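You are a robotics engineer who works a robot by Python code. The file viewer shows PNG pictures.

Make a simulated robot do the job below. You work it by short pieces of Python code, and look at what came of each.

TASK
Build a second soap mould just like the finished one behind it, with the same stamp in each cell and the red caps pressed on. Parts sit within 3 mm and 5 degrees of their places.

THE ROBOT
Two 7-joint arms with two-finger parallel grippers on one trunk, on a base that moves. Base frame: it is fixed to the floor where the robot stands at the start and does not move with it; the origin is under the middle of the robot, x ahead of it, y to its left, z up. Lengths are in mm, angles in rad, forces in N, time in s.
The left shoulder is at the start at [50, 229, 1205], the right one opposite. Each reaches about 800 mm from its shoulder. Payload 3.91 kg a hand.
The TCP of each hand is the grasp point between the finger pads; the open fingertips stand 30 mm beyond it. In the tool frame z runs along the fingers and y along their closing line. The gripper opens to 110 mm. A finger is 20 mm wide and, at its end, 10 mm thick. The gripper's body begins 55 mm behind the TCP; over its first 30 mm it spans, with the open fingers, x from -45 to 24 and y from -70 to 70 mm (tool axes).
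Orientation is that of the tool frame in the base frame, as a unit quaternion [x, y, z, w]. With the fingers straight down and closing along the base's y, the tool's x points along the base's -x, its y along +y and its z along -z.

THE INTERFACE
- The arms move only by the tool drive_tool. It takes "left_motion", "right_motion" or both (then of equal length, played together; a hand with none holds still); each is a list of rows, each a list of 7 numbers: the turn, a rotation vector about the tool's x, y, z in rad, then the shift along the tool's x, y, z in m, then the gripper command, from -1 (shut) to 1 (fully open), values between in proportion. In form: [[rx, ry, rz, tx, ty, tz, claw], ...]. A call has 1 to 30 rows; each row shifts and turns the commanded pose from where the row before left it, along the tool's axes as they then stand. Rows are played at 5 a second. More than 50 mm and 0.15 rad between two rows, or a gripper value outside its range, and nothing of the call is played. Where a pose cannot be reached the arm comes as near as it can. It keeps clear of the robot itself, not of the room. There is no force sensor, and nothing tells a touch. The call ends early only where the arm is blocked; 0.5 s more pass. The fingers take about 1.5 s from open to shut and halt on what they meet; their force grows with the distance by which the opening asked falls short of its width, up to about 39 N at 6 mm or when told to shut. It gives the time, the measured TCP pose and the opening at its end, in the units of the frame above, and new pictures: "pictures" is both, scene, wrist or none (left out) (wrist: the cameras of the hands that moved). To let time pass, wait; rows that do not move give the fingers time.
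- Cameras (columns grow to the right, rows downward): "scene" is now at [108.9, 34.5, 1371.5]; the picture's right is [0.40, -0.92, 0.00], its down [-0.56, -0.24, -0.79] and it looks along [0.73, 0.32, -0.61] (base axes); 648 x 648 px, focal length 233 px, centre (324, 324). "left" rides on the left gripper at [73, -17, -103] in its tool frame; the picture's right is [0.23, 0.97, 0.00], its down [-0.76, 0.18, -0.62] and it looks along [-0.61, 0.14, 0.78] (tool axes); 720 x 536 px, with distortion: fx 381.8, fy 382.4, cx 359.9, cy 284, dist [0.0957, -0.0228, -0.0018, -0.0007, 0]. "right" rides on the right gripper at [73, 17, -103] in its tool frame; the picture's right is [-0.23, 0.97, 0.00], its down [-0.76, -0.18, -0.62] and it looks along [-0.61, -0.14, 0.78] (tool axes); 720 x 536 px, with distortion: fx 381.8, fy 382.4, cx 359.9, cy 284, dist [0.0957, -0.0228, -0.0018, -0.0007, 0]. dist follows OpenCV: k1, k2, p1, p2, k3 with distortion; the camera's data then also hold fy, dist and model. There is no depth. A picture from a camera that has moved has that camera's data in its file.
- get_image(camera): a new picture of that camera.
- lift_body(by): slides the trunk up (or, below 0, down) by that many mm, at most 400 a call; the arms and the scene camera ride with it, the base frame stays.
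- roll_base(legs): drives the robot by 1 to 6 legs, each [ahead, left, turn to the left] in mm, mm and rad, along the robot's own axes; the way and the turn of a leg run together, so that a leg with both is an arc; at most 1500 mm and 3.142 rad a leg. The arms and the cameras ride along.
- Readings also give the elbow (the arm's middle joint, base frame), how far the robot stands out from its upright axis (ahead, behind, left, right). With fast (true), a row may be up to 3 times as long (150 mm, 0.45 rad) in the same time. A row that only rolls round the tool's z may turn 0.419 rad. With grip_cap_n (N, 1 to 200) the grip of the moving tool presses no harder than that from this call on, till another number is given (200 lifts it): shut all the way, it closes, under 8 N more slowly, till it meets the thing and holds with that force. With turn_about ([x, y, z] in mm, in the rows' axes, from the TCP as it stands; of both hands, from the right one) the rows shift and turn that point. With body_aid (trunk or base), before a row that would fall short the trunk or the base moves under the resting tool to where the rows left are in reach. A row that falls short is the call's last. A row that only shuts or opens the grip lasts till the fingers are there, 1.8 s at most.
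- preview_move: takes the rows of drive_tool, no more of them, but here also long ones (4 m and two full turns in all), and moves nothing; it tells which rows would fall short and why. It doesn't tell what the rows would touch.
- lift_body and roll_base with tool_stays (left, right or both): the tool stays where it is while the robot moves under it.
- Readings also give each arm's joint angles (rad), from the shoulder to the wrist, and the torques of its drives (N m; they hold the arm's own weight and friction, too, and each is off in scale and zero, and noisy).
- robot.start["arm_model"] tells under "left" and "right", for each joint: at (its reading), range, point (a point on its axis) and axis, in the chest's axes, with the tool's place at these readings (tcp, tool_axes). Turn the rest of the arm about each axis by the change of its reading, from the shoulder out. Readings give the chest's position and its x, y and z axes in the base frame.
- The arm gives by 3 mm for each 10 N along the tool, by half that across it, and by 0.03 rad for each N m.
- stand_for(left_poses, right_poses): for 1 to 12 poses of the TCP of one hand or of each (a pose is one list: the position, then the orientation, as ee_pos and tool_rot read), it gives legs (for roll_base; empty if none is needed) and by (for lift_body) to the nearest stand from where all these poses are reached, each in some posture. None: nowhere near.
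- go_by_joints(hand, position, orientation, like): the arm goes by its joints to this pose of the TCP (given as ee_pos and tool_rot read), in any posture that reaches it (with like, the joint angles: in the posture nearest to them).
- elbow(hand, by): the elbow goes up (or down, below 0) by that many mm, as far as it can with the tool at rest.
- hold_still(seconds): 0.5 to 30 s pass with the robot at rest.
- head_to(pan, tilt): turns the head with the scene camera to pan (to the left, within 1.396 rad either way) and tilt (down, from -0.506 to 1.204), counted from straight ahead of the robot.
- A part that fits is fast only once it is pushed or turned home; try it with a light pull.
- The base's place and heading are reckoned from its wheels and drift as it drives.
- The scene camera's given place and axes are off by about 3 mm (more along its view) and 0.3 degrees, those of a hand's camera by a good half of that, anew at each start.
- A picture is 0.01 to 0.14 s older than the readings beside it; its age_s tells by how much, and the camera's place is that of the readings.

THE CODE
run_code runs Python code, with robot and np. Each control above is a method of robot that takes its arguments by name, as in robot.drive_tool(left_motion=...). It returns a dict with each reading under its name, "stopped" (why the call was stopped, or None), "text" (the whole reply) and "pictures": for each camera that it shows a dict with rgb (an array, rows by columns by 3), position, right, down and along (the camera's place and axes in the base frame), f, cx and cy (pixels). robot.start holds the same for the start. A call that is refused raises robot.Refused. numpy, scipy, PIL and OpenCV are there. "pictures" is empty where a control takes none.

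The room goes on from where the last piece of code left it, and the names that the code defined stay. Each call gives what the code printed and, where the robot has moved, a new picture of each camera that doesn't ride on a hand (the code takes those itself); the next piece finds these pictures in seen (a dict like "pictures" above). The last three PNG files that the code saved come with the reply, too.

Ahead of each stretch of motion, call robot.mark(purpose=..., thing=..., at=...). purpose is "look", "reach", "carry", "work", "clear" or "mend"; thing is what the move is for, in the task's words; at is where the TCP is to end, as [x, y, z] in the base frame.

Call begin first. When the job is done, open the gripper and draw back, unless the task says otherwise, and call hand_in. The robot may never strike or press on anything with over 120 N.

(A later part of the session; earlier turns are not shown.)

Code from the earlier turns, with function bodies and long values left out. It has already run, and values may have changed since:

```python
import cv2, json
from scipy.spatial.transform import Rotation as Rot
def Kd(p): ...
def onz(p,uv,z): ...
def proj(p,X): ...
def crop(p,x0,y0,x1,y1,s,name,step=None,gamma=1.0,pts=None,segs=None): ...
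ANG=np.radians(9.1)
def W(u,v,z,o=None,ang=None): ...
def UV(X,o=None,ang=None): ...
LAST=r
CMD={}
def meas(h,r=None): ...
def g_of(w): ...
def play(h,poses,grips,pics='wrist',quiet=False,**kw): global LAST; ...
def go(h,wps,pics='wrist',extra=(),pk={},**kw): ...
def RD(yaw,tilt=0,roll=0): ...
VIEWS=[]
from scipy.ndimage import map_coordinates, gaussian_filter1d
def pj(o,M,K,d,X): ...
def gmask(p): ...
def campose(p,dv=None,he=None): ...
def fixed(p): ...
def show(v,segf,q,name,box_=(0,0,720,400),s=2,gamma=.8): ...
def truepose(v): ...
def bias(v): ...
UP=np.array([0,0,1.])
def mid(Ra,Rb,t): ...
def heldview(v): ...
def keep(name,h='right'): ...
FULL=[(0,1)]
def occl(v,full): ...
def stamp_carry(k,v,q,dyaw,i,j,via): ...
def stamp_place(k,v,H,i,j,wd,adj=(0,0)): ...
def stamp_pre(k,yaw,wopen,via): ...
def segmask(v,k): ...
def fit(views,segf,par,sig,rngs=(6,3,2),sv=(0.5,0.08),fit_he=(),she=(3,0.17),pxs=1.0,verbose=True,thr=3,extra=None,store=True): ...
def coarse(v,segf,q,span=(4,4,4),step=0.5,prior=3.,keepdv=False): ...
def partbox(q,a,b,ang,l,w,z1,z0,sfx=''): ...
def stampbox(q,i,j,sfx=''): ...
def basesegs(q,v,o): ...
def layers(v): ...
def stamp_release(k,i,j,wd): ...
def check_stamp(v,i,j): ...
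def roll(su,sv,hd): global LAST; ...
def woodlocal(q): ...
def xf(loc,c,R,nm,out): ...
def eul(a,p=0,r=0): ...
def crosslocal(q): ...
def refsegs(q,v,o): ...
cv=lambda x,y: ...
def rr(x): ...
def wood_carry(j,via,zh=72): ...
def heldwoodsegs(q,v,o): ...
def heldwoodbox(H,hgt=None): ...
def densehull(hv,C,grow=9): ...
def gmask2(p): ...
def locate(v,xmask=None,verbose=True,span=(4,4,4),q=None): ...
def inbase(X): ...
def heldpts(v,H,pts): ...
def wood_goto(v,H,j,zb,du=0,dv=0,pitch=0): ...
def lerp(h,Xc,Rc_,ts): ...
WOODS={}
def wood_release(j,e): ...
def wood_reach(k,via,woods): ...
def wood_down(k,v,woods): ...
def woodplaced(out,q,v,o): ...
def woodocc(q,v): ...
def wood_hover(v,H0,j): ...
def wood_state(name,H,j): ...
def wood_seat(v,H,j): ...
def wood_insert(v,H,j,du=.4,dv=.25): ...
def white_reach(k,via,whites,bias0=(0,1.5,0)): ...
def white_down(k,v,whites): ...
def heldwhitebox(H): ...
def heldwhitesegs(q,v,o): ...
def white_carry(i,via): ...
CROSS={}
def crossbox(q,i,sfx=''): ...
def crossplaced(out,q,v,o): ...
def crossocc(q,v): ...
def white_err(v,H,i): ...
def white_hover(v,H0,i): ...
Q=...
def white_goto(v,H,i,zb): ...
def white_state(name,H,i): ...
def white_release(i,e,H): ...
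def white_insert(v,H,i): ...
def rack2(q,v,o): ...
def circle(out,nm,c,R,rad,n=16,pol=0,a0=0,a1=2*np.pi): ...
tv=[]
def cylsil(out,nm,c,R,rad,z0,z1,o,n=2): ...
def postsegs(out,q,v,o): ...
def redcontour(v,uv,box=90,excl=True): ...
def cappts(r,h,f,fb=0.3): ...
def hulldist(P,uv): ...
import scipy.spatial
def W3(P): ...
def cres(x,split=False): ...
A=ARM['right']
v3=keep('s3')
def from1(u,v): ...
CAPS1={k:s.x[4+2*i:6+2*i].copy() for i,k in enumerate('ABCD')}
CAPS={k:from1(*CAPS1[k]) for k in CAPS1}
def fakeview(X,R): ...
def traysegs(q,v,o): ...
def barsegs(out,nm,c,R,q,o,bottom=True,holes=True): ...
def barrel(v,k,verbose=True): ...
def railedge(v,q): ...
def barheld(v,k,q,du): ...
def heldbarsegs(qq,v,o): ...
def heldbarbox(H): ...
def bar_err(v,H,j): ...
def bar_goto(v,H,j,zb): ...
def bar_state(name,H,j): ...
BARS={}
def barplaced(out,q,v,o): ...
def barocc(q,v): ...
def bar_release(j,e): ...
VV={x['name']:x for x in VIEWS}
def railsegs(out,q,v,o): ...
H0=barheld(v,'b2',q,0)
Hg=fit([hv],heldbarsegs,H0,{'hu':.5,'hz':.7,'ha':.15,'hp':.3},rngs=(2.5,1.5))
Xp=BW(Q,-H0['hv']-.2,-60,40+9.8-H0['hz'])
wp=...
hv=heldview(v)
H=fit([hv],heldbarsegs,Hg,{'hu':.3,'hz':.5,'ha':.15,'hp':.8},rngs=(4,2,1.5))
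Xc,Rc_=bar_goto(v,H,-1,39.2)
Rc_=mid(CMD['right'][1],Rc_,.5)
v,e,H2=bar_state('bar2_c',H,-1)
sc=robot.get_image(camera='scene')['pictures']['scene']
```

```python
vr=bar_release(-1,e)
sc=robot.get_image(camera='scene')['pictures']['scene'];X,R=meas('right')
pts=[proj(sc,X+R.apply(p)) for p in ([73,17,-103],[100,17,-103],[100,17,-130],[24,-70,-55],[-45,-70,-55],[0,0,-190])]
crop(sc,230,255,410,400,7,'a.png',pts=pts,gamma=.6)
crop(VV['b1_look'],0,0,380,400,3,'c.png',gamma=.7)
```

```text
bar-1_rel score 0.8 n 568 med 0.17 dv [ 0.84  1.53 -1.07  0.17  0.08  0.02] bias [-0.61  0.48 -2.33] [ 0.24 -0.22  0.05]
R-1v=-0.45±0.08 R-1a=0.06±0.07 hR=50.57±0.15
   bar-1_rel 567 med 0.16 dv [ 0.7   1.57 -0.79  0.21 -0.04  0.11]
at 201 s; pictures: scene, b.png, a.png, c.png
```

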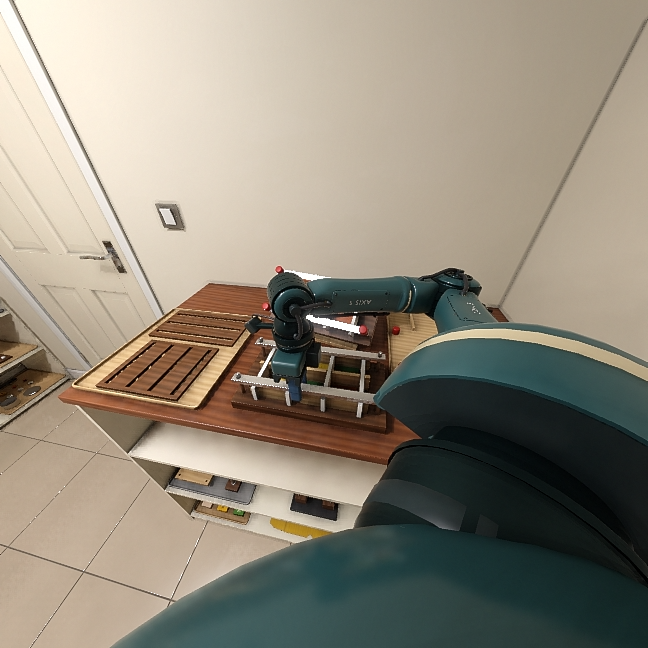

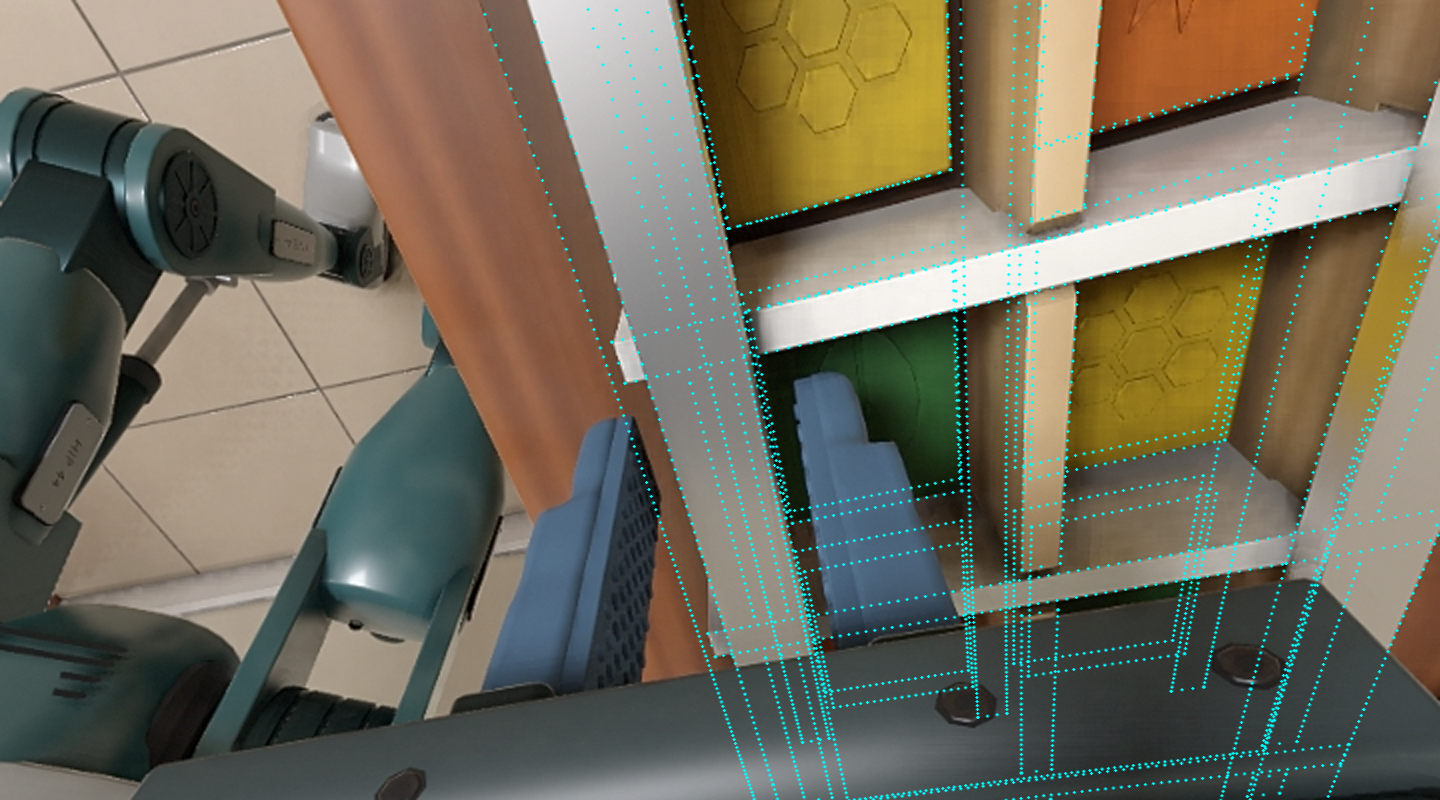

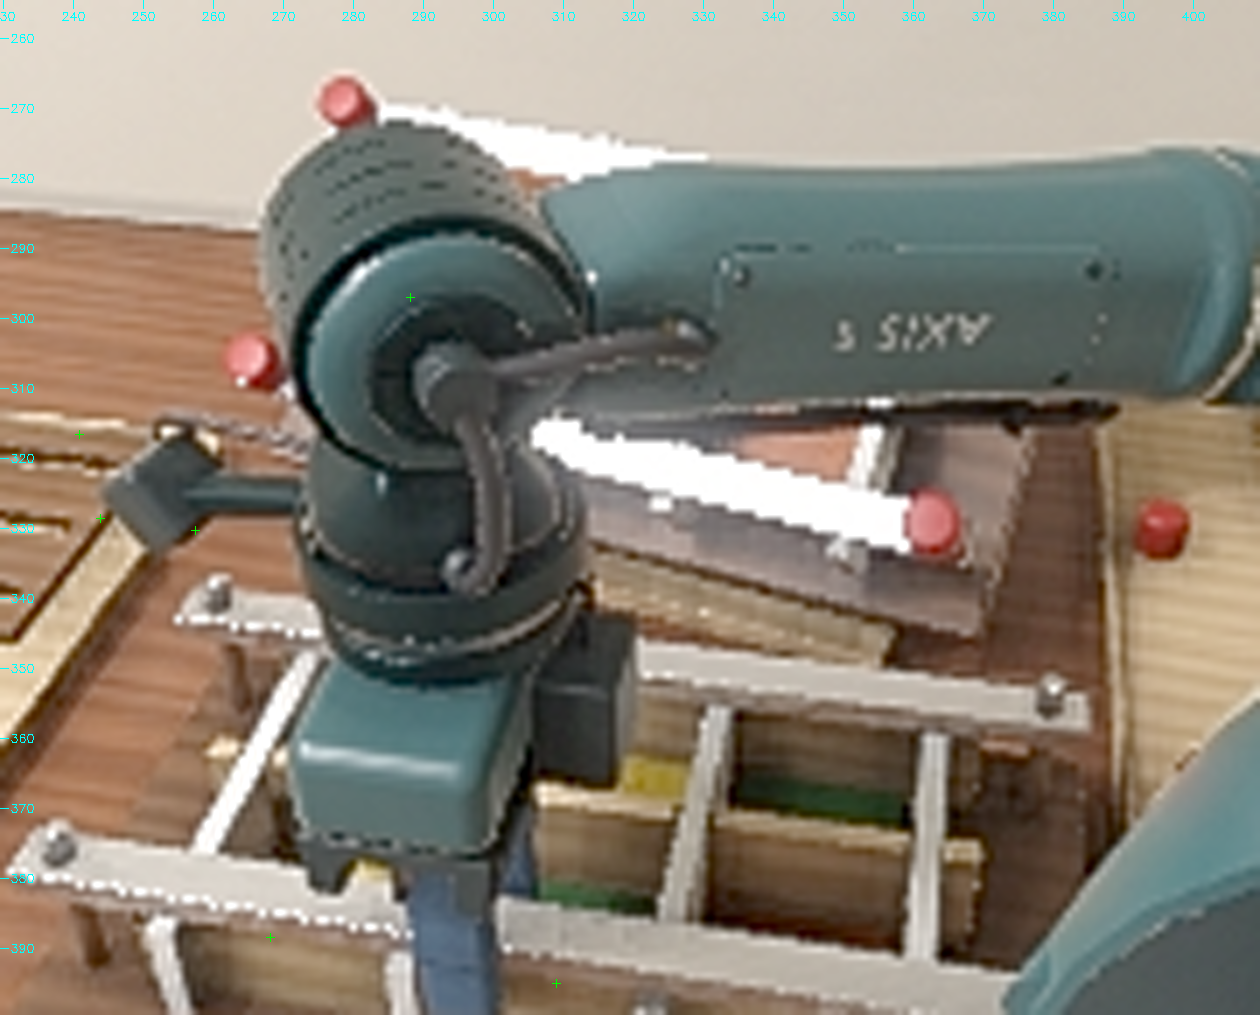

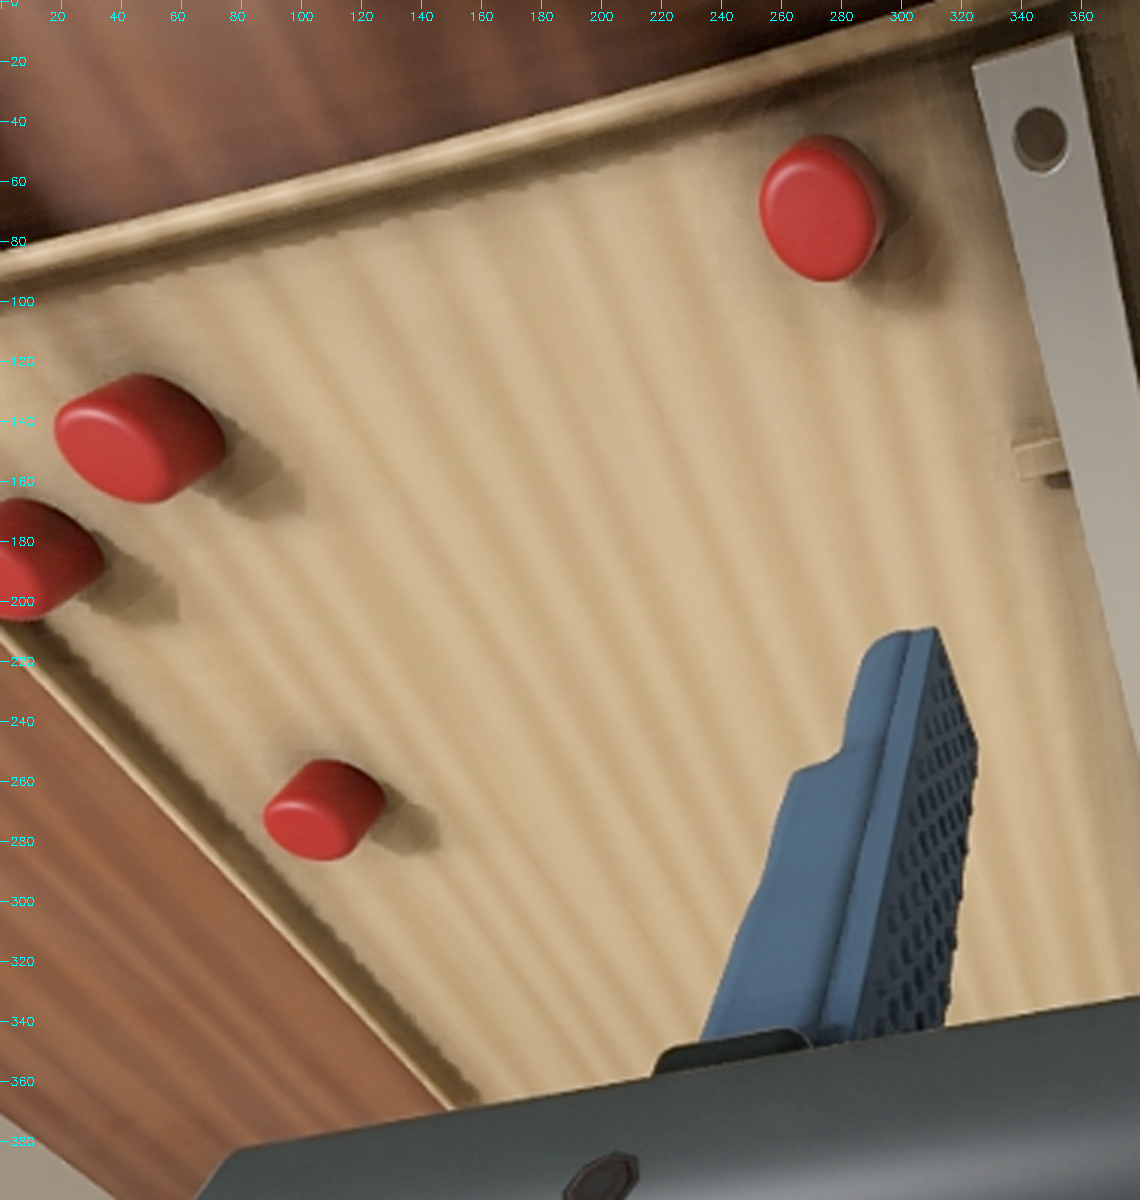

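```python
def refR(q): return Rot.from_euler('z',q['fa'],degrees=True).as_matrix()@Rot.from_euler('x',q['ft'],degrees=True).as_matrix()
def refP(q,a,b,z): return np.array([q['fu'],q['fv'],q['fz']])+refR(q)@np.array([a,b,z],float)
def refsegs(q,v,o):
    loc={};A=lambda *a:np.array(a,float)
    for i in(-3,-1,1,3):
        for s in(-4,4):
            for j in(-1,1): loc['w%d%d%d'%(i,s,j)]=(A(i*37+s,j*8,40),A(i*37+s,j*45,40))
    for i in(-1,0,1):
        for s in(-4,4): loc['m%d%d'%(i,s)]=(A(i*74-28,s,40),A(i*74+28,s,40))
        for j in(-1,1):
            for s in(-9,9): loc['b%d%d%d'%(i,j,s)]=(A(i*84-40,j*60+s,q['fb']),A(i*84+40,j*60+s,q['fb']))
    for s in(-165,165): loc['p%d'%s]=(A(s,-30,0),A(s,40,0))
    out={};xf(loc,A(q['fu'],q['fv'],q['fz']),refR(q),'f',out);return out
vref={k:x for k,x in VV['ref'].items() if k not in('xmask','lmask','obs','res')};vref['dv']=tv[1]['dv'].copy();vref['sv']=(.5,.1)
FQ=dict(fu=-30,fv=247,fz=1006,fa=-11.7,ft=42,fb=50)
obsp=[((-111,-4,40),(616+12,74)),((111,-4,40),(270.5,156)),((37,-4,40),(379,133)),((-37,-4,40),(493,103)),((111,76,40),(303,264)),((37,76,40),(398,247)),((-37,76,40),(503,225)),((-111,76,40),(620,202))]
def pr(x):
    q=dict(FQ,**dict(zip(('fu','fv','fz','fa','ft'),x)));return np.concatenate([proj(fixed(vref),W(*refP(q,*a)))-np.array(b) for a,b in obsp])
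s=scipy.optimize.least_squares(pr,[-30,247,1006,-11.7,42]);print(s.x,s.fun.round(1));FQ.update(zip(('fu','fv','fz','fa','ft'),s.x))
FQ=fit([vref],refsegs,FQ,{'fu':5,'fv':5,'fz':5,'fa':2,'ft':2,'fb':1},rngs=(4,2.5,1.5));show(vref,refsegs,FQ,'a.png',(130,0,720,310),2.5)
o,M=campose(vref)
for (i,j,uv) in((1,-1,(172,68)),(-1,1,(700,165))):
    P=redcontour(vref,uv)
    def rs(x): return hulldist(P,pj(o,M,*Kd(vref),W3((cappts(x[1],x[0],2.2)+[i*147.2+x[2],j*60+x[3],50])@refR(FQ).T+refP(FQ,0,0,0))))
    s=scipy.optimize.least_squares(lambda x:np.r_[rs(x),x[2:]/.5],[19,10.8,0,0],loss='soft_l1',f_scale=.5);print(i,j,len(P),s.x,np.median(abs(s.fun)))
for p in((165,88,0),(165,88,-24),(165,-88,0),(165,-88,-24),(160,69,50),(158,60,69),(158,-60,69),(160,-69,50),(-158,-60,69)):
    X=refP(FQ,*p);print(p,from1(*X[:2]).round(0),X[2].round(0))
```

```text
[ -30.57  245.89 1006.92  -13.06   40.26] [-1.1 -4.5  1.7 -0.2 -0.5 -1.1  1.8  0.6  0.4  0.7  0.6  0.1 -1.   2.4 -1.8  2.9]
fu=-30.30±0.55 fv=246.05±0.60 fz=1006.75±0.55 fa=-12.28±0.11 ft=41.85±0.28 fb=50.48±0.26
   ref 655 med 0.20 dv [-0.    0.    0.    0.13 -0.   -0.  ]
1 -1 70 [19.22 10.95  0.28  0.06] 0.1339603524755617
-1 1 46 [ 1.82 10.79 -1.22  0.21] 2.5945586069379374
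(165, 88, 0) [149. 272.] 1065.0
(165, 88, -24) [153. 288.] 1048.0
(165, -88, 0) [121. 144.] 948.0
(165, -88, -24) [125. 160.] 930.0
(160, 69, 50) [134. 227.] 1090.0
(158, 60, 69) [128. 209.] 1098.0
(158, -60, 69) [109. 121.] 1018.0
(160, -69, 50) [112. 127.] 998.0
(-158, -60, 69) [-200.  190.] 1018.0
at 201 s; pictures: a.png
```

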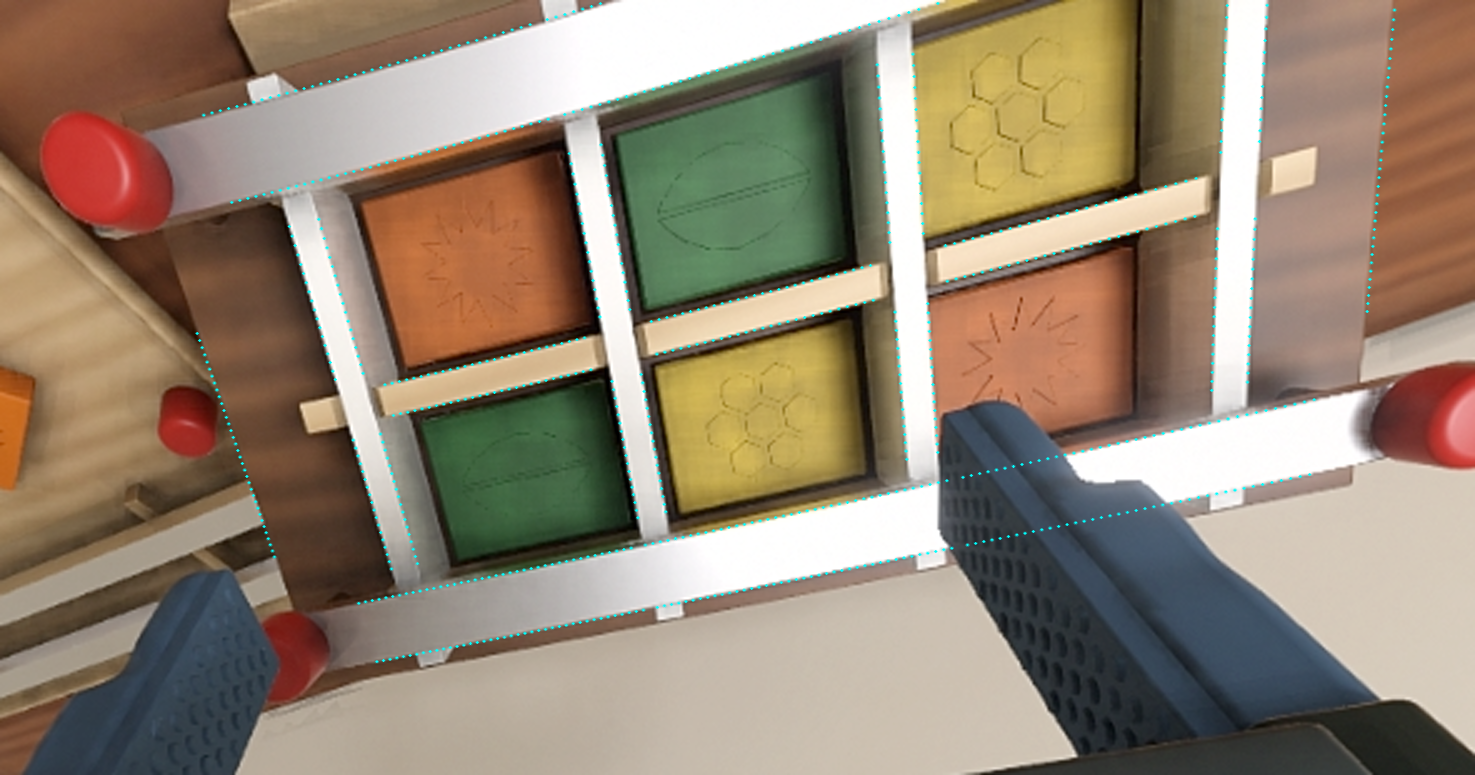

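```python
fa,fb=fixed(VV['b1_look']),fixed(v3)
for z in(925,930,935,940,945):
    print(z,'left rim',UV(onz(fa,[[100,62]],z))[:2],UV(onz(fa,[[200,36]],z))[:2],UV(onz(fb,[[254,200]],z))[:2],UV(onz(fb,[[247.5,330]],z))[:2],' front rim',UV(onz(fa,[[60,272]],z))[:2],UV(onz(fa,[[140,359]],z))[:2],UV(onz(fb,[[100,87]],z))[:2],UV(onz(fb,[[200,113]],z))[:2])
Rt=RD(-90,30);print('tool z in uvz for tilt +30',UV(W(0,0,0)+Rt.apply([0,0,1])),'camera',UV(W(0,0,0)+Rt.apply([73,17,-103])))
def test2(su,sv,hd,zc,poses,q0):
    c=W(su,sv,zc);Rb=Rot.from_euler('z',ANG+np.radians(hd)).as_matrix();q=q0
    for nm,u,v_,z,yaw,tl in poses:
        q,err,mg,pts=A.ik(Rb.T@(W(u,v_,z)-c),Rb.T@RD(yaw,tl).as_matrix(),q)
        print(f'{nm:8s} err{err:6.1f} mg{mg:5.2f}',q,'elbow uvz',UV(Rb@pts[3]+c).round(0))
crop(v3,0,40,280,380,3,'a.png')
```

```text
925 left rim [180.15 152.12] [180.32 214.92] [179.85  77.03] [180.22 206.85]  front rim [306.82  22.03] [420.28  20.38] [264.08  27.57] [212.01  28.2 ]
930 left rim [179.95 155.08] [180.12 216.7 ] [178.91  74.27] [179.28 201.41]  front rim [304.25  27.43] [415.58  25.81] [261.41  25.82] [210.41  26.44]
935 left rim [179.75 158.04] [179.92 218.49] [177.97  71.5 ] [178.33 195.98]  front rim [301.68  32.83] [410.89  31.24] [258.74  24.08] [208.8   24.69]
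940 left rim [179.56 161.  ] [179.72 220.27] [177.03  68.74] [177.38 190.55]  front rim [299.11  38.23] [406.19  36.67] [256.06  22.33] [207.2   22.93]
945 left rim [179.36 163.96] [179.52 222.05] [176.09  65.98] [176.43 185.11]  front rim [296.54  43.62] [401.49  42.1 ] [253.39  20.59] [205.6   21.17]
tool z in uvz for tilt +30 [ 0.5   0.   -0.87] camera [-114.72   17.     52.7 ]
at 201 s; pictures: a.png
```

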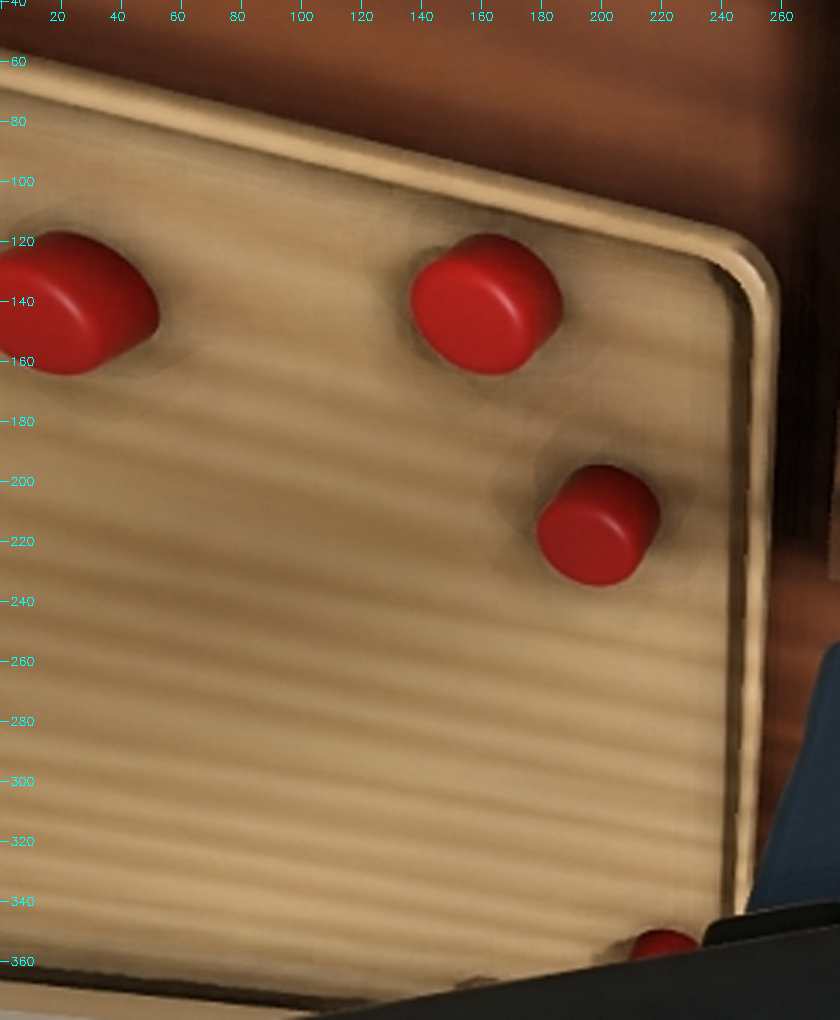

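```python
q0=np.array(LAST['right_joint angles'])
P=[('Chov',309,66,1000,-75,0),('C',309,66,960,-75,0),('via',200,10,1062,-75,0),('NL',-150,-60,1029,-75,0),('via',60,40,1065,-80,-5),('via',250,130,1050,-90,-22),('Dhov',215,251,1000,-90,-30),('D',215,251,953,-90,-30),('via',225,120,1055,-90,-30),('FL',-138,60,1023,-90,-30),('A',214,92,960,-60,0),('NR',144,-60,1029,-45,0),('B',232,47,960,0,0),('FR',144,60,1029,0,0)]
for st in((0,-478,38),(20,-485,42)):
    print(st);test2(*st,1207,P,q0)
```

```text
(0, -478, 38)
Chov     err   0.0 mg 0.54 [ 0.88  2.03 -1.22  1.86 -1.37  1.22 -1.32] elbow uvz [ 430. -191. 1288.]
C        err   0.0 mg 0.58 [ 0.79  1.99 -1.27  1.84 -1.38  1.08 -1.32] elbow uvz [ 424. -176. 1287.]
via      err   0.0 mg 0.32 [ 0.72  2.06 -0.82  2.19 -1.29  1.33 -0.93] elbow uvz [ 418. -186. 1317.]
NL       err   0.0 mg 0.55 [ 1.76  0.69 -1.77  1.92 -1.45  1.45  0.04] elbow uvz [ 141.   10. 1252.]
via      err   0.0 mg 0.40 [ 1.76  1.45 -1.61  2.05 -1.44  1.61 -0.47] elbow uvz [ 355.  -64. 1217.]
via      err   0.0 mg 0.58 [ 1.35  1.82 -1.35  1.56 -1.16  1.42 -1.18] elbow uvz [ 424. -153. 1224.]
Dhov     err   0.0 mg 0.58 [ 1.33  1.36 -1.41  0.84 -1.04  1.42 -1.49] elbow uvz [ 333.  -48. 1190.]
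D        err   0.0 mg 0.67 [ 1.19  1.32 -1.39  0.79 -0.97  1.34 -1.57] elbow uvz [ 326.  -44. 1175.]
via      err   0.0 mg 0.70 [ 1.11  1.87 -1.22  1.61 -0.95  1.28 -1.24] elbow uvz [ 426. -160. 1245.]
FL       err   0.0 mg 0.70 [ 1.24  1.03 -1.21  1.82 -1.63  1.17 -0.17] elbow uvz [ 248.   -7. 1156.]
A        err   0.0 mg 0.66 [ 0.94  1.73 -1.21  1.85 -1.55  1.29 -1.3 ] elbow uvz [ 406. -124. 1231.]
NR       err   0.0 mg 0.04 [ 0.78  1.94 -0.86  2.47 -1.44  1.34 -1.08] elbow uvz [ 418. -163. 1286.]
B        err   0.0 mg 0.50 [ 0.7   1.91 -1.12  2.02 -1.49  1.12 -2.33] elbow uvz [ 415. -153. 1279.]
FR       err   0.0 mg 0.49 [ 0.52  1.7  -0.55  2.02 -1.48  1.49 -2.1 ] elbow uvz [ 393. -107. 1241.]
(20, -485, 42)
Chov     err   0.0 mg 0.48 [ 0.93  2.09 -1.29  1.88 -1.36  1.2  -1.3 ] elbow uvz [ 435. -187. 1293.]
C        err   0.0 mg 0.52 [ 0.84  2.04 -1.35  1.87 -1.38  1.06 -1.29] elbow uvz [ 428. -170. 1293.]
via      err   0.0 mg 0.31 [ 0.81  2.1  -0.9   2.21 -1.29  1.34 -0.9 ] elbow uvz [ 425. -180. 1314.]
NL       err   0.0 mg 0.54 [ 1.76  0.74 -1.76  1.9  -1.46  1.46  0.05] elbow uvz [ 140.   13. 1249.]
via      err   0.0 mg 0.38 [ 1.72  1.5  -1.57  2.05 -1.45  1.62 -0.45] elbow uvz [ 357.  -57. 1213.]
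via      err   0.0 mg 0.62 [ 1.31  1.89 -1.34  1.59 -1.14  1.39 -1.17] elbow uvz [ 431. -150. 1232.]
Dhov     err   0.0 mg 0.61 [ 1.27  1.44 -1.37  0.89 -1.02  1.4  -1.47] elbow uvz [ 343.  -46. 1193.]
D        err   0.0 mg 0.70 [ 1.13  1.4  -1.35  0.84 -0.94  1.31 -1.55] elbow uvz [ 336.  -42. 1179.]
via      err   0.0 mg 0.62 [ 1.07  1.95 -1.23  1.64 -0.9   1.23 -1.25] elbow uvz [ 430. -157. 1259.]
FL       err   0.0 mg 0.70 [ 1.18  1.07 -1.13  1.81 -1.65  1.18 -0.16] elbow uvz [ 249.   -3. 1151.]
A        err   0.0 mg 0.65 [ 0.85  1.8  -1.17  1.87 -1.51  1.23 -1.27] elbow uvz [ 408. -116. 1248.]
NR       err   0.0 mg 0.03 [ 0.77  2.   -0.88  2.48 -1.43  1.3  -1.05] elbow uvz [ 418. -154. 1298.]
B        err   0.0 mg 0.48 [ 0.75  1.97 -1.19  2.04 -1.48  1.09 -2.3 ] elbow uvz [ 417. -146. 1287.]
FR       err   0.0 mg 0.48 [ 0.51  1.8  -0.61  2.03 -1.43  1.4  -2.08] elbow uvz [ 393. -102. 1267.]
at 201 s; pictures: none, as the robot has not moved
```

```python
test2(62,-510,46,1207,P,q0)
X0,Ra=CMD['right'];robot.mark(purpose='clear',thing='metal bar',at=(X0+52*UP).tolist())
go('right',[(X0+52*UP,Ra,g_of(34))],pics='none',pk=dict(endv=12,startv=10))
robot.mark(purpose='reach',thing='red cap',at=W(*CAPS['C'],960).tolist())
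r=roll(62,-510,46)
for p in VIEWS:
    if p.get('base')=='': p['base']='3'
Q.update(bu3=Q['bu'],bv3=Q['bv'],ba3=Q['ba']);QS3=dict(Q)
v4=keep('s4');v4['woods_in']=list(WOODS);v4['cross_in']=list(CROSS);v4['bars_in']=list(BARS);v4['base']='';v4['full']=list(FULL);v4['posts']=[]
v4['dv']=np.zeros(6);layers(v4);print(coarse(v4,basesegs,Q,span=(10,10,2),step=1,prior=10));show(v4,basesegs,Q,'a.png')
```

```text
Chov     err   0.0 mg 0.50 [ 0.91  2.07 -1.27  1.86 -1.35  1.21 -1.23] elbow uvz [ 453. -178. 1292.]
C        err   0.0 mg 0.54 [ 0.82  2.03 -1.33  1.84 -1.37  1.07 -1.22] elbow uvz [ 445. -162. 1291.]
via      err   0.0 mg 0.36 [ 0.72  2.07 -0.84  2.16 -1.29  1.33 -0.83] elbow uvz [ 436. -164. 1317.]
NL       err   0.0 mg 0.53 [ 1.74  0.73 -1.76  1.76 -1.46  1.47 -0.01] elbow uvz [ 144.   -5. 1246.]
via      err   0.0 mg 0.39 [ 1.74  1.46 -1.6   1.96 -1.46  1.62 -0.43] elbow uvz [ 359.  -53. 1216.]
via      err   0.0 mg 0.63 [ 1.34  1.88 -1.36  1.56 -1.16  1.38 -1.11] elbow uvz [ 446. -143. 1228.]
Dhov     err   0.0 mg 0.61 [ 1.3   1.41 -1.39  0.81 -1.02  1.39 -1.45] elbow uvz [ 347.  -46. 1192.]
D        err   0.0 mg 0.70 [ 1.14  1.37 -1.36  0.75 -0.94  1.31 -1.53] elbow uvz [ 339.  -42. 1177.]
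via      err   0.0 mg 0.64 [ 1.08  1.93 -1.23  1.61 -0.92  1.21 -1.19] elbow uvz [ 447. -150. 1255.]
FL       err   0.0 mg 0.83 [ 1.21  1.04 -1.15  1.69 -1.64  1.18 -0.19] elbow uvz [ 247.  -11. 1154.]
A        err   0.0 mg 0.70 [ 0.88  1.77 -1.18  1.81 -1.52  1.26 -1.23] elbow uvz [ 419. -109. 1240.]
NR       err   0.0 mg 0.10 [ 0.72  1.92 -0.81  2.42 -1.44  1.34 -0.97] elbow uvz [ 428. -133. 1286.]
B        err   0.0 mg 0.52 [ 0.69  1.94 -1.13  1.99 -1.46  1.1  -2.24] elbow uvz [ 429. -135. 1285.]
FR       err   0.0 mg 0.55 [ 0.45  1.74 -0.53  1.96 -1.45  1.45 -2.04] elbow uvz [ 401.  -92. 1254.]
t=202.2 rows=3 uvz [ -18.33  -60.06 1066.1 ] err uvz [0.08 1.2  0.17] rot err deg [0.1  0.05 0.13] w 33.8 q [ 1.23  1.18 -1.    2.27 -1.51  1.85  0.53] elbow [ 241.   68. 1170.] chest z 1206.9
leg [32.24533282573143, 84.79878855364203, -0.23432358215112437]
None 203.9 [  60.16 -508.31    0.  ] 46.13313145061136 [435.0, 295.0, 570.0, 576.0]
left [-504.71 -585.85 1227.4 ]
right [  -0.54  -84.28 1064.8 ]
(array([ 2.,  0., -1.]), 0.79)
at 204 s; pictures: scene, a.png
```

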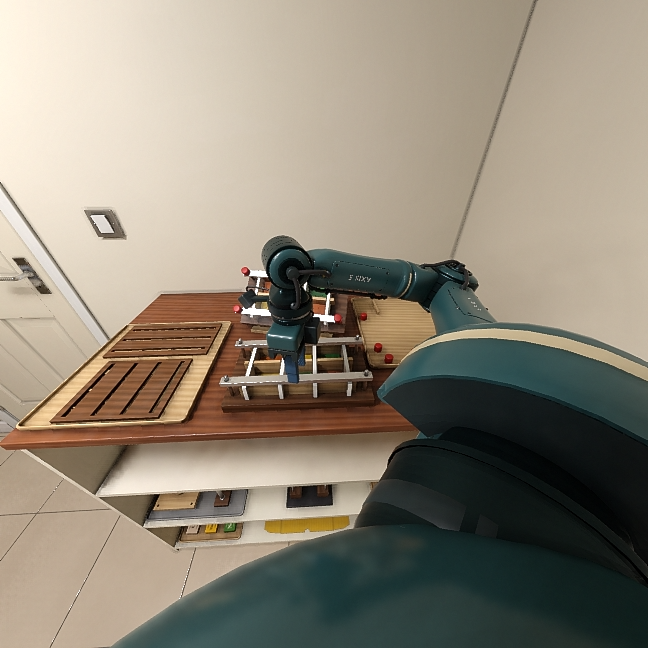

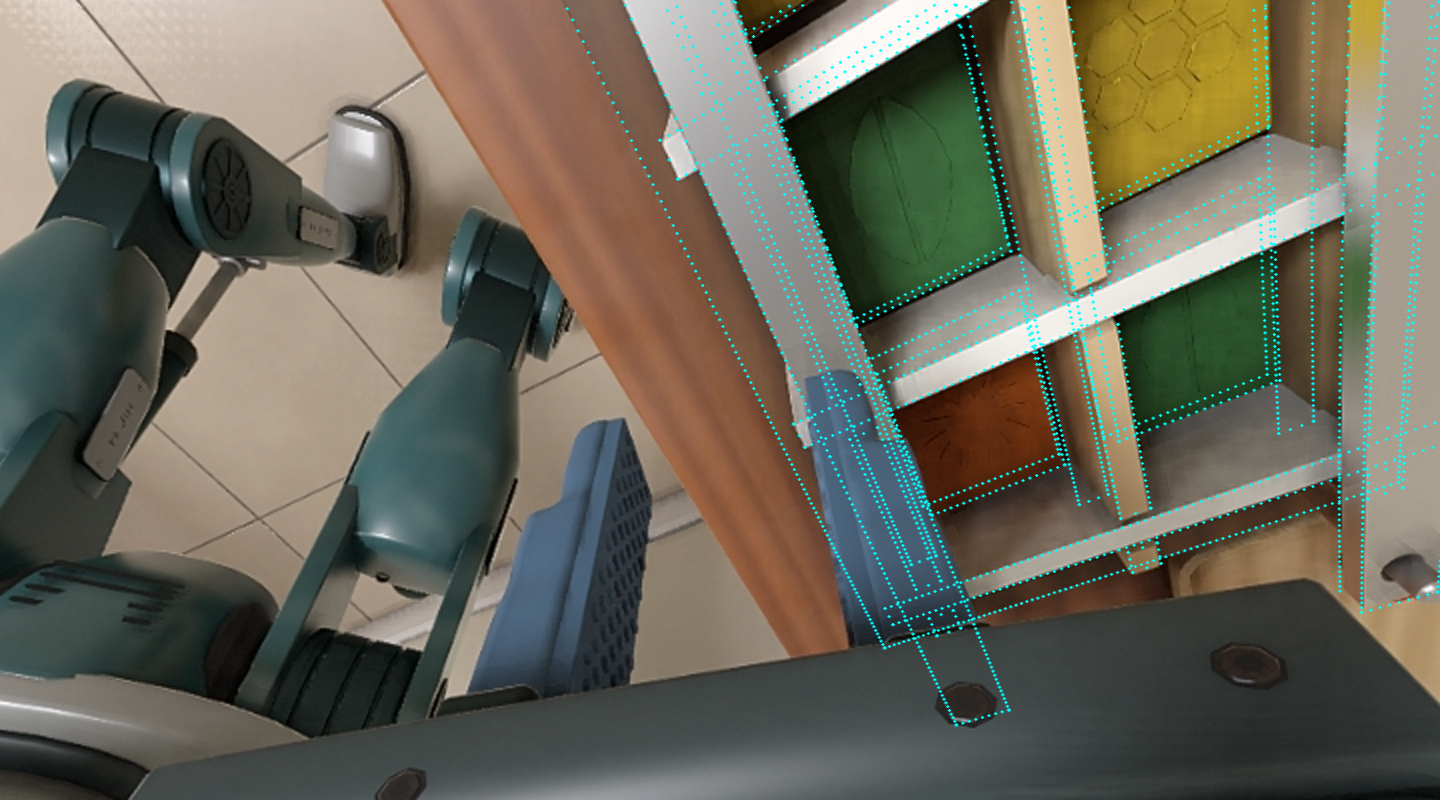

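```python
d=UV(W(0,0,0)+v4['dv'][:3]);print(d)
Q['bu']-=d[0];Q['bv']-=d[1];v4['dv']=np.r_[0,0,v4['dv'][2],0,0,0];v4['sv']=(.3,.3,1.5,.15,.15,.05);layers(v4)
q=fit([v4],basesegs,Q,{'bu':3,'bv':3,'ba':.6},rngs=(3,2,1.5));Q.update(q)
CAPS={k:from1(*CAPS1[k]) for k in CAPS1};print(CAPS)
CR,CH,CF,CZ=10.9,18.8,2.2,923.1
def capfit(v,k,z0=CZ,verbose=True):
    f=fixed(v);P=redcontour(v,proj(f,W(*CAPS[k],934)));o,M=campose(v)
    s_=scipy.optimize.least_squares(lambda x:np.r_[hulldist(P,pj(o,M,*Kd(v),W3(cappts(CR,CH,CF)+x))),(x[2]-z0)/.3],np.r_[CAPS[k],z0],loss='soft_l1',f_scale=.5)
    s2=scipy.optimize.least_squares(lambda x:hulldist(P,pj(o,M,*Kd(v),W3(cappts(CR,CH,CF)+x))),s_.x,loss='soft_l1',f_scale=.5)
    if verbose: print(k,len(P),s_.x,'med',np.median(abs(s_.fun)).round(2),'free z',s2.x,np.median(abs(s2.fun)).round(2),'was',CAPS[k])
    return s_.x,P
def drawcap(v,pts,P,name,half=70,s=6):
    o,M=campose(v);uv=pj(o,M,*Kd(v),pts);hl=uv[scipy.spatial.ConvexHull(uv).vertices];c=uv.mean(0).astype(int)
    x0,y0=max(c[0]-half,0),max(c[1]-half,0);crop(v,x0,y0,x0+2*half,y0+2*half,s,name,pts=P,segs=[np.vstack([hl,hl[:1]])],gamma=.8)
X0,Ra=CMD['right'];Rg=RD(-75);Xg=W(*CAPS['C'],960)
robot.mark(purpose='reach',thing='red cap',at=Xg.tolist())
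go('right',[(W(200,5,1062),mid(Ra,Rg,.8),None),(Xg+68*UP-(W(14,7,0)-W(0,0,0)),Rg,None),(Xg+28*UP,Rg,None,22)],pics='none',pk=dict(blend=35,endv=8,startv=10))
v=keep('C_pre');v['dv']=np.zeros(6);x,P=capfit(v,'C');drawcap(v,W3(cappts(CR,CH,CF)+x),P,'a.png');print('TCP',UV(truepose(v)[0])-x)
```

```text
[ 0.32  1.97 -1.  ]
bu=-2.86±0.32 bv=-2.65±0.33 ba=0.34±0.06
   s4 600 med 0.40 dv [ 0.    0.   -0.82 -0.17  0.17 -0.  ]
{'A': array([213.33,  91.1 ]), 'B': array([231.73,  45.68]), 'C': array([309.3 ,  65.47]), 'D': array([202.25, 249.95])}
t=206.7 rows=12 uvz [309.91  65.81 987.  ] err uvz [ 0.61  0.34 -1.  ] rot err deg [ 0.06  0.1  -0.02] w 33.8 q [ 1.12  2.05 -1.43  1.85 -1.44  1.27 -1.23] elbow [ 458. -182. 1264.] chest z 1207.8
C 70 [309.49  66.75 922.34] med 0.33 free z [310.12  66.73 920.99] 0.25 was [309.3   65.47]
TCP [ 0.76 -1.11 64.95]
at 207 s; pictures: scene, a.png
```

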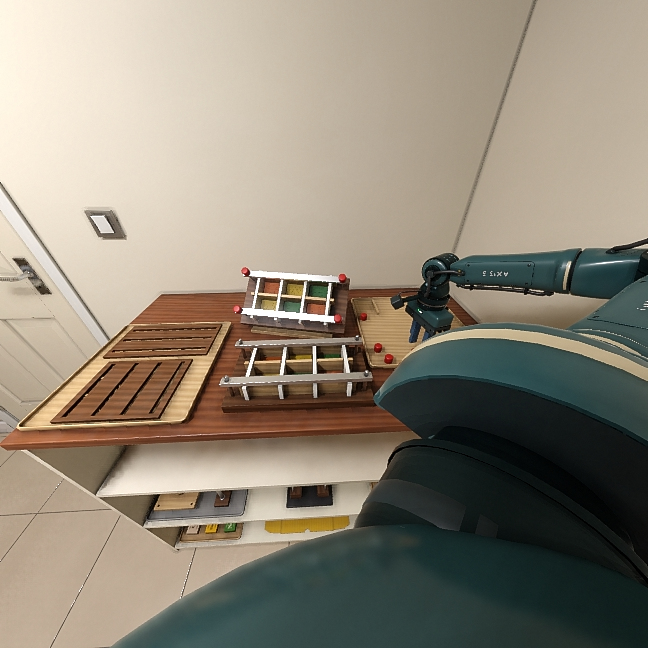

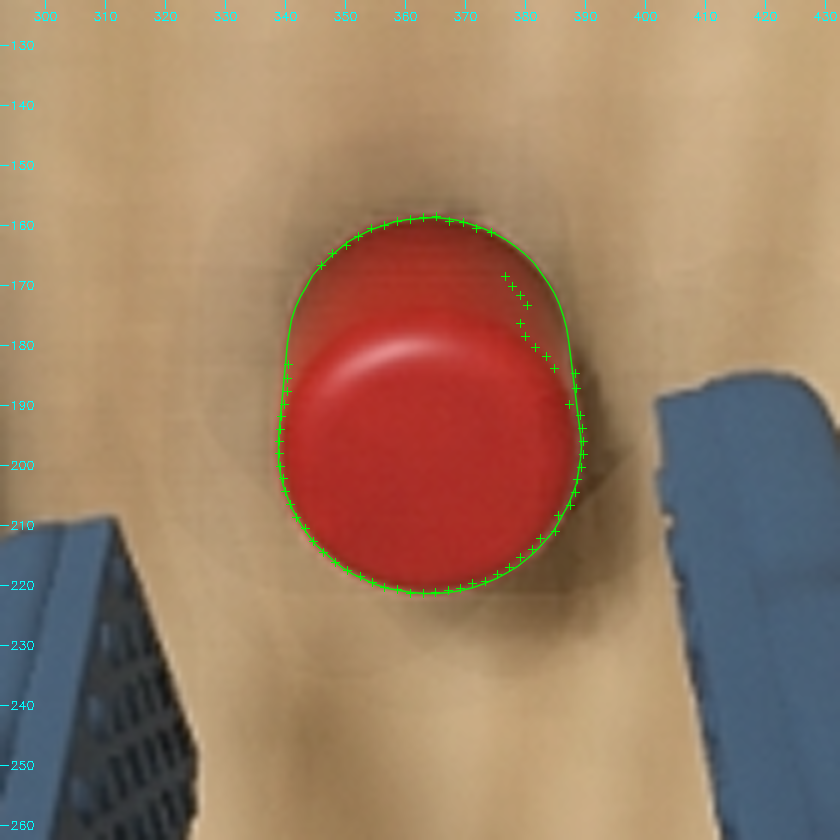

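```python
def hulledges(v,uv,rng,usemask=True,shrink=0):
    hl=uv[scipy.spatial.ConvexHull(uv).vertices];hl=np.vstack([hl,hl[:1]]);s=np.r_[0,np.cumsum(np.linalg.norm(np.diff(hl,axis=0),axis=1))];t=np.arange(0,s[-1],2.)
    c=np.c_[np.interp(t,s,hl[:,0]),np.interp(t,s,hl[:,1])];tg=np.roll(c,-1,0)-np.roll(c,1,0);tg/=np.linalg.norm(tg,axis=1)[:,None];nr=np.c_[-tg[:,1],tg[:,0]]
    if ((c-c.mean(0))*nr).sum()<0: nr=-nr
    s=np.arange(-rng-2,rng+2.01,.25);G=c[:,None,None]+s[None,:,None,None]*nr[:,None,None]+np.array([-1,0,1.])[None,None,:,None]*tg[:,None,None];im=v['rgb'].astype(np.float32)
    pr=np.stack([map_coordinates(im[...,k],[G[...,1],G[...,0]],order=1,mode='nearest').mean(-1) for k in range(3)],-1)
    g=np.linalg.norm(gaussian_filter1d(pr,2.,axis=1,order=1),axis=-1)*4;sc=g*np.exp(-.5*(s/rng)**2);pk=np.zeros_like(g,bool);pk[:,1:-1]=(g[:,1:-1]>=g[:,:-2])&(g[:,1:-1]>g[:,2:]);sc[~pk]=-1;sc[:,abs(s)>rng]=-1
    i=np.clip(sc.argmax(1),1,len(s)-2);k=np.arange(len(i));y0,y1,y2=g[k,i-1],g[k,i],g[k,i+1];off=s[i]+.125*(y0-y2)/np.minimum(y0-2*y1+y2,-1e-9)
    P=c+off[:,None]*nr;ok=(sc[k,i]>0)&(y1>7)&(pr[:,0,0]>1.5*pr[:,0,1])&(P[:,1]>4)&(P[:,0]>4)&(P[:,0]<715)
    if usemask:
        ok&=~(pr[:,-1,2]>pr[:,-1,0]*1.12)
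        if 'mask' not in v: v['mask']=gmask(v)
        mk=cv2.erode(v['mask'],np.ones((5,5),np.uint8));ok[ok]&=mk[P[ok,1].astype(int),P[ok,0].astype(int)]==0
    return P[ok]
def outlinefit(v,model,x0,prior,rngs=(5,2.5,1.5)):
    o,M=campose(v);x=np.array(x0,float)
    for rg in rngs:
        P=hulledges(v,pj(o,M,*Kd(v),model(x)),rg)
        def rs(y):
            e=hulldist(P,pj(o,M,*Kd(v),model(y)));return np.r_[np.sign(e)*np.sqrt(np.log1p((e/.5)**2))*.5,prior(y)]
        s_=scipy.optimize.least_squares(rs,x);x=s_.x
    return x,P,np.median(abs(s_.fun[:len(P)]))
def capfit(v,k,verbose=True):
    P=redcontour(v,proj(fixed(v),W(*CAPS[k],934)));o,M=campose(v);mod=lambda x:W3(cappts(CR,CH,CF)+x)
    s_=scipy.optimize.least_squares(lambda x:hulldist(P,pj(o,M,*Kd(v),mod(np.r_[x,CZ]))),CAPS[k],loss='soft_l1',f_scale=.5)
    x,P,m=outlinefit(v,mod,np.r_[s_.x,CZ],lambda y:[(y[2]-CZ)/.15],rngs=(2.5,1.5));x2,_,m2=outlinefit(v,mod,x,lambda y:[],rngs=(1.5,))
    if verbose: print(k,len(P),x,'med %.2f'%m,'free z',x2,'%.2f'%m2,'was',CAPS[k],'TCP-cap',UV(truepose(v)[0])-x)
    return x,P
x,P=capfit(v,'C');CAPS['C']=x[:2]
dX,dR=bias(v);Xg=W(*CAPS['C'],959.6)-dX*[1,1,.5]
go('right',[(Xg+14*UP,Rg,None,14),(Xg,Rg,None,10)],pics='none',pk=dict(blend=5,endv=5,startv=8))
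va=keep('C_at');va['dv']=np.zeros(6);x,P=capfit(va,'C');drawcap(va,W3(cappts(CR,CH,CF)+x),P,'a.png')
vp=v
def joint(y):
    out=[]
    for p,PP in((vp,Pp),(va,P)):
        o,M=campose(p);out.append(hulldist(PP,pj(o,M,*Kd(p),W3(cappts(y[3],y[4],y[5])+np.r_[y[:2]+(y[6:8] if p is va else 0),y[2]]))))
    return np.r_[np.concatenate(out),y[6:8]/.3,(y[2]-CZ)/1.]
Pp=capfit(vp,'C',False)[1];s=scipy.optimize.least_squares(joint,np.r_[x,CR,CH,CF,0,0],loss='soft_l1',f_scale=.4);print(s.x,np.median(abs(s.fun)))
```

```text
C 92 [309.15  66.8  923.08] med 0.17 free z [309.34  66.8  922.65] 0.16 was [309.3   65.47] TCP-cap [ 1.1  -1.16 64.21]
t=207.7 rows=3 uvz [307.2   65.94 959.  ] err uvz [-1.   -0.69 -0.95] rot err deg [ 0.06  0.1  -0.02] w 33.8 q [ 1.1   2.01 -1.5   1.84 -1.46  1.18 -1.22] elbow [ 453. -171. 1262.] chest z 1207.8
C 103 [308.67  65.79 923.08] med 0.17 free z [308.78  65.79 922.88] 0.17 was [309.15  66.8 ] TCP-cap [-1.01  0.61 36.33]
[309.12  66.79 923.11  10.87  16.98  -0.03  -0.43  -1.01] 0.16964715983382916
at 208 s; pictures: scene, a.png
```

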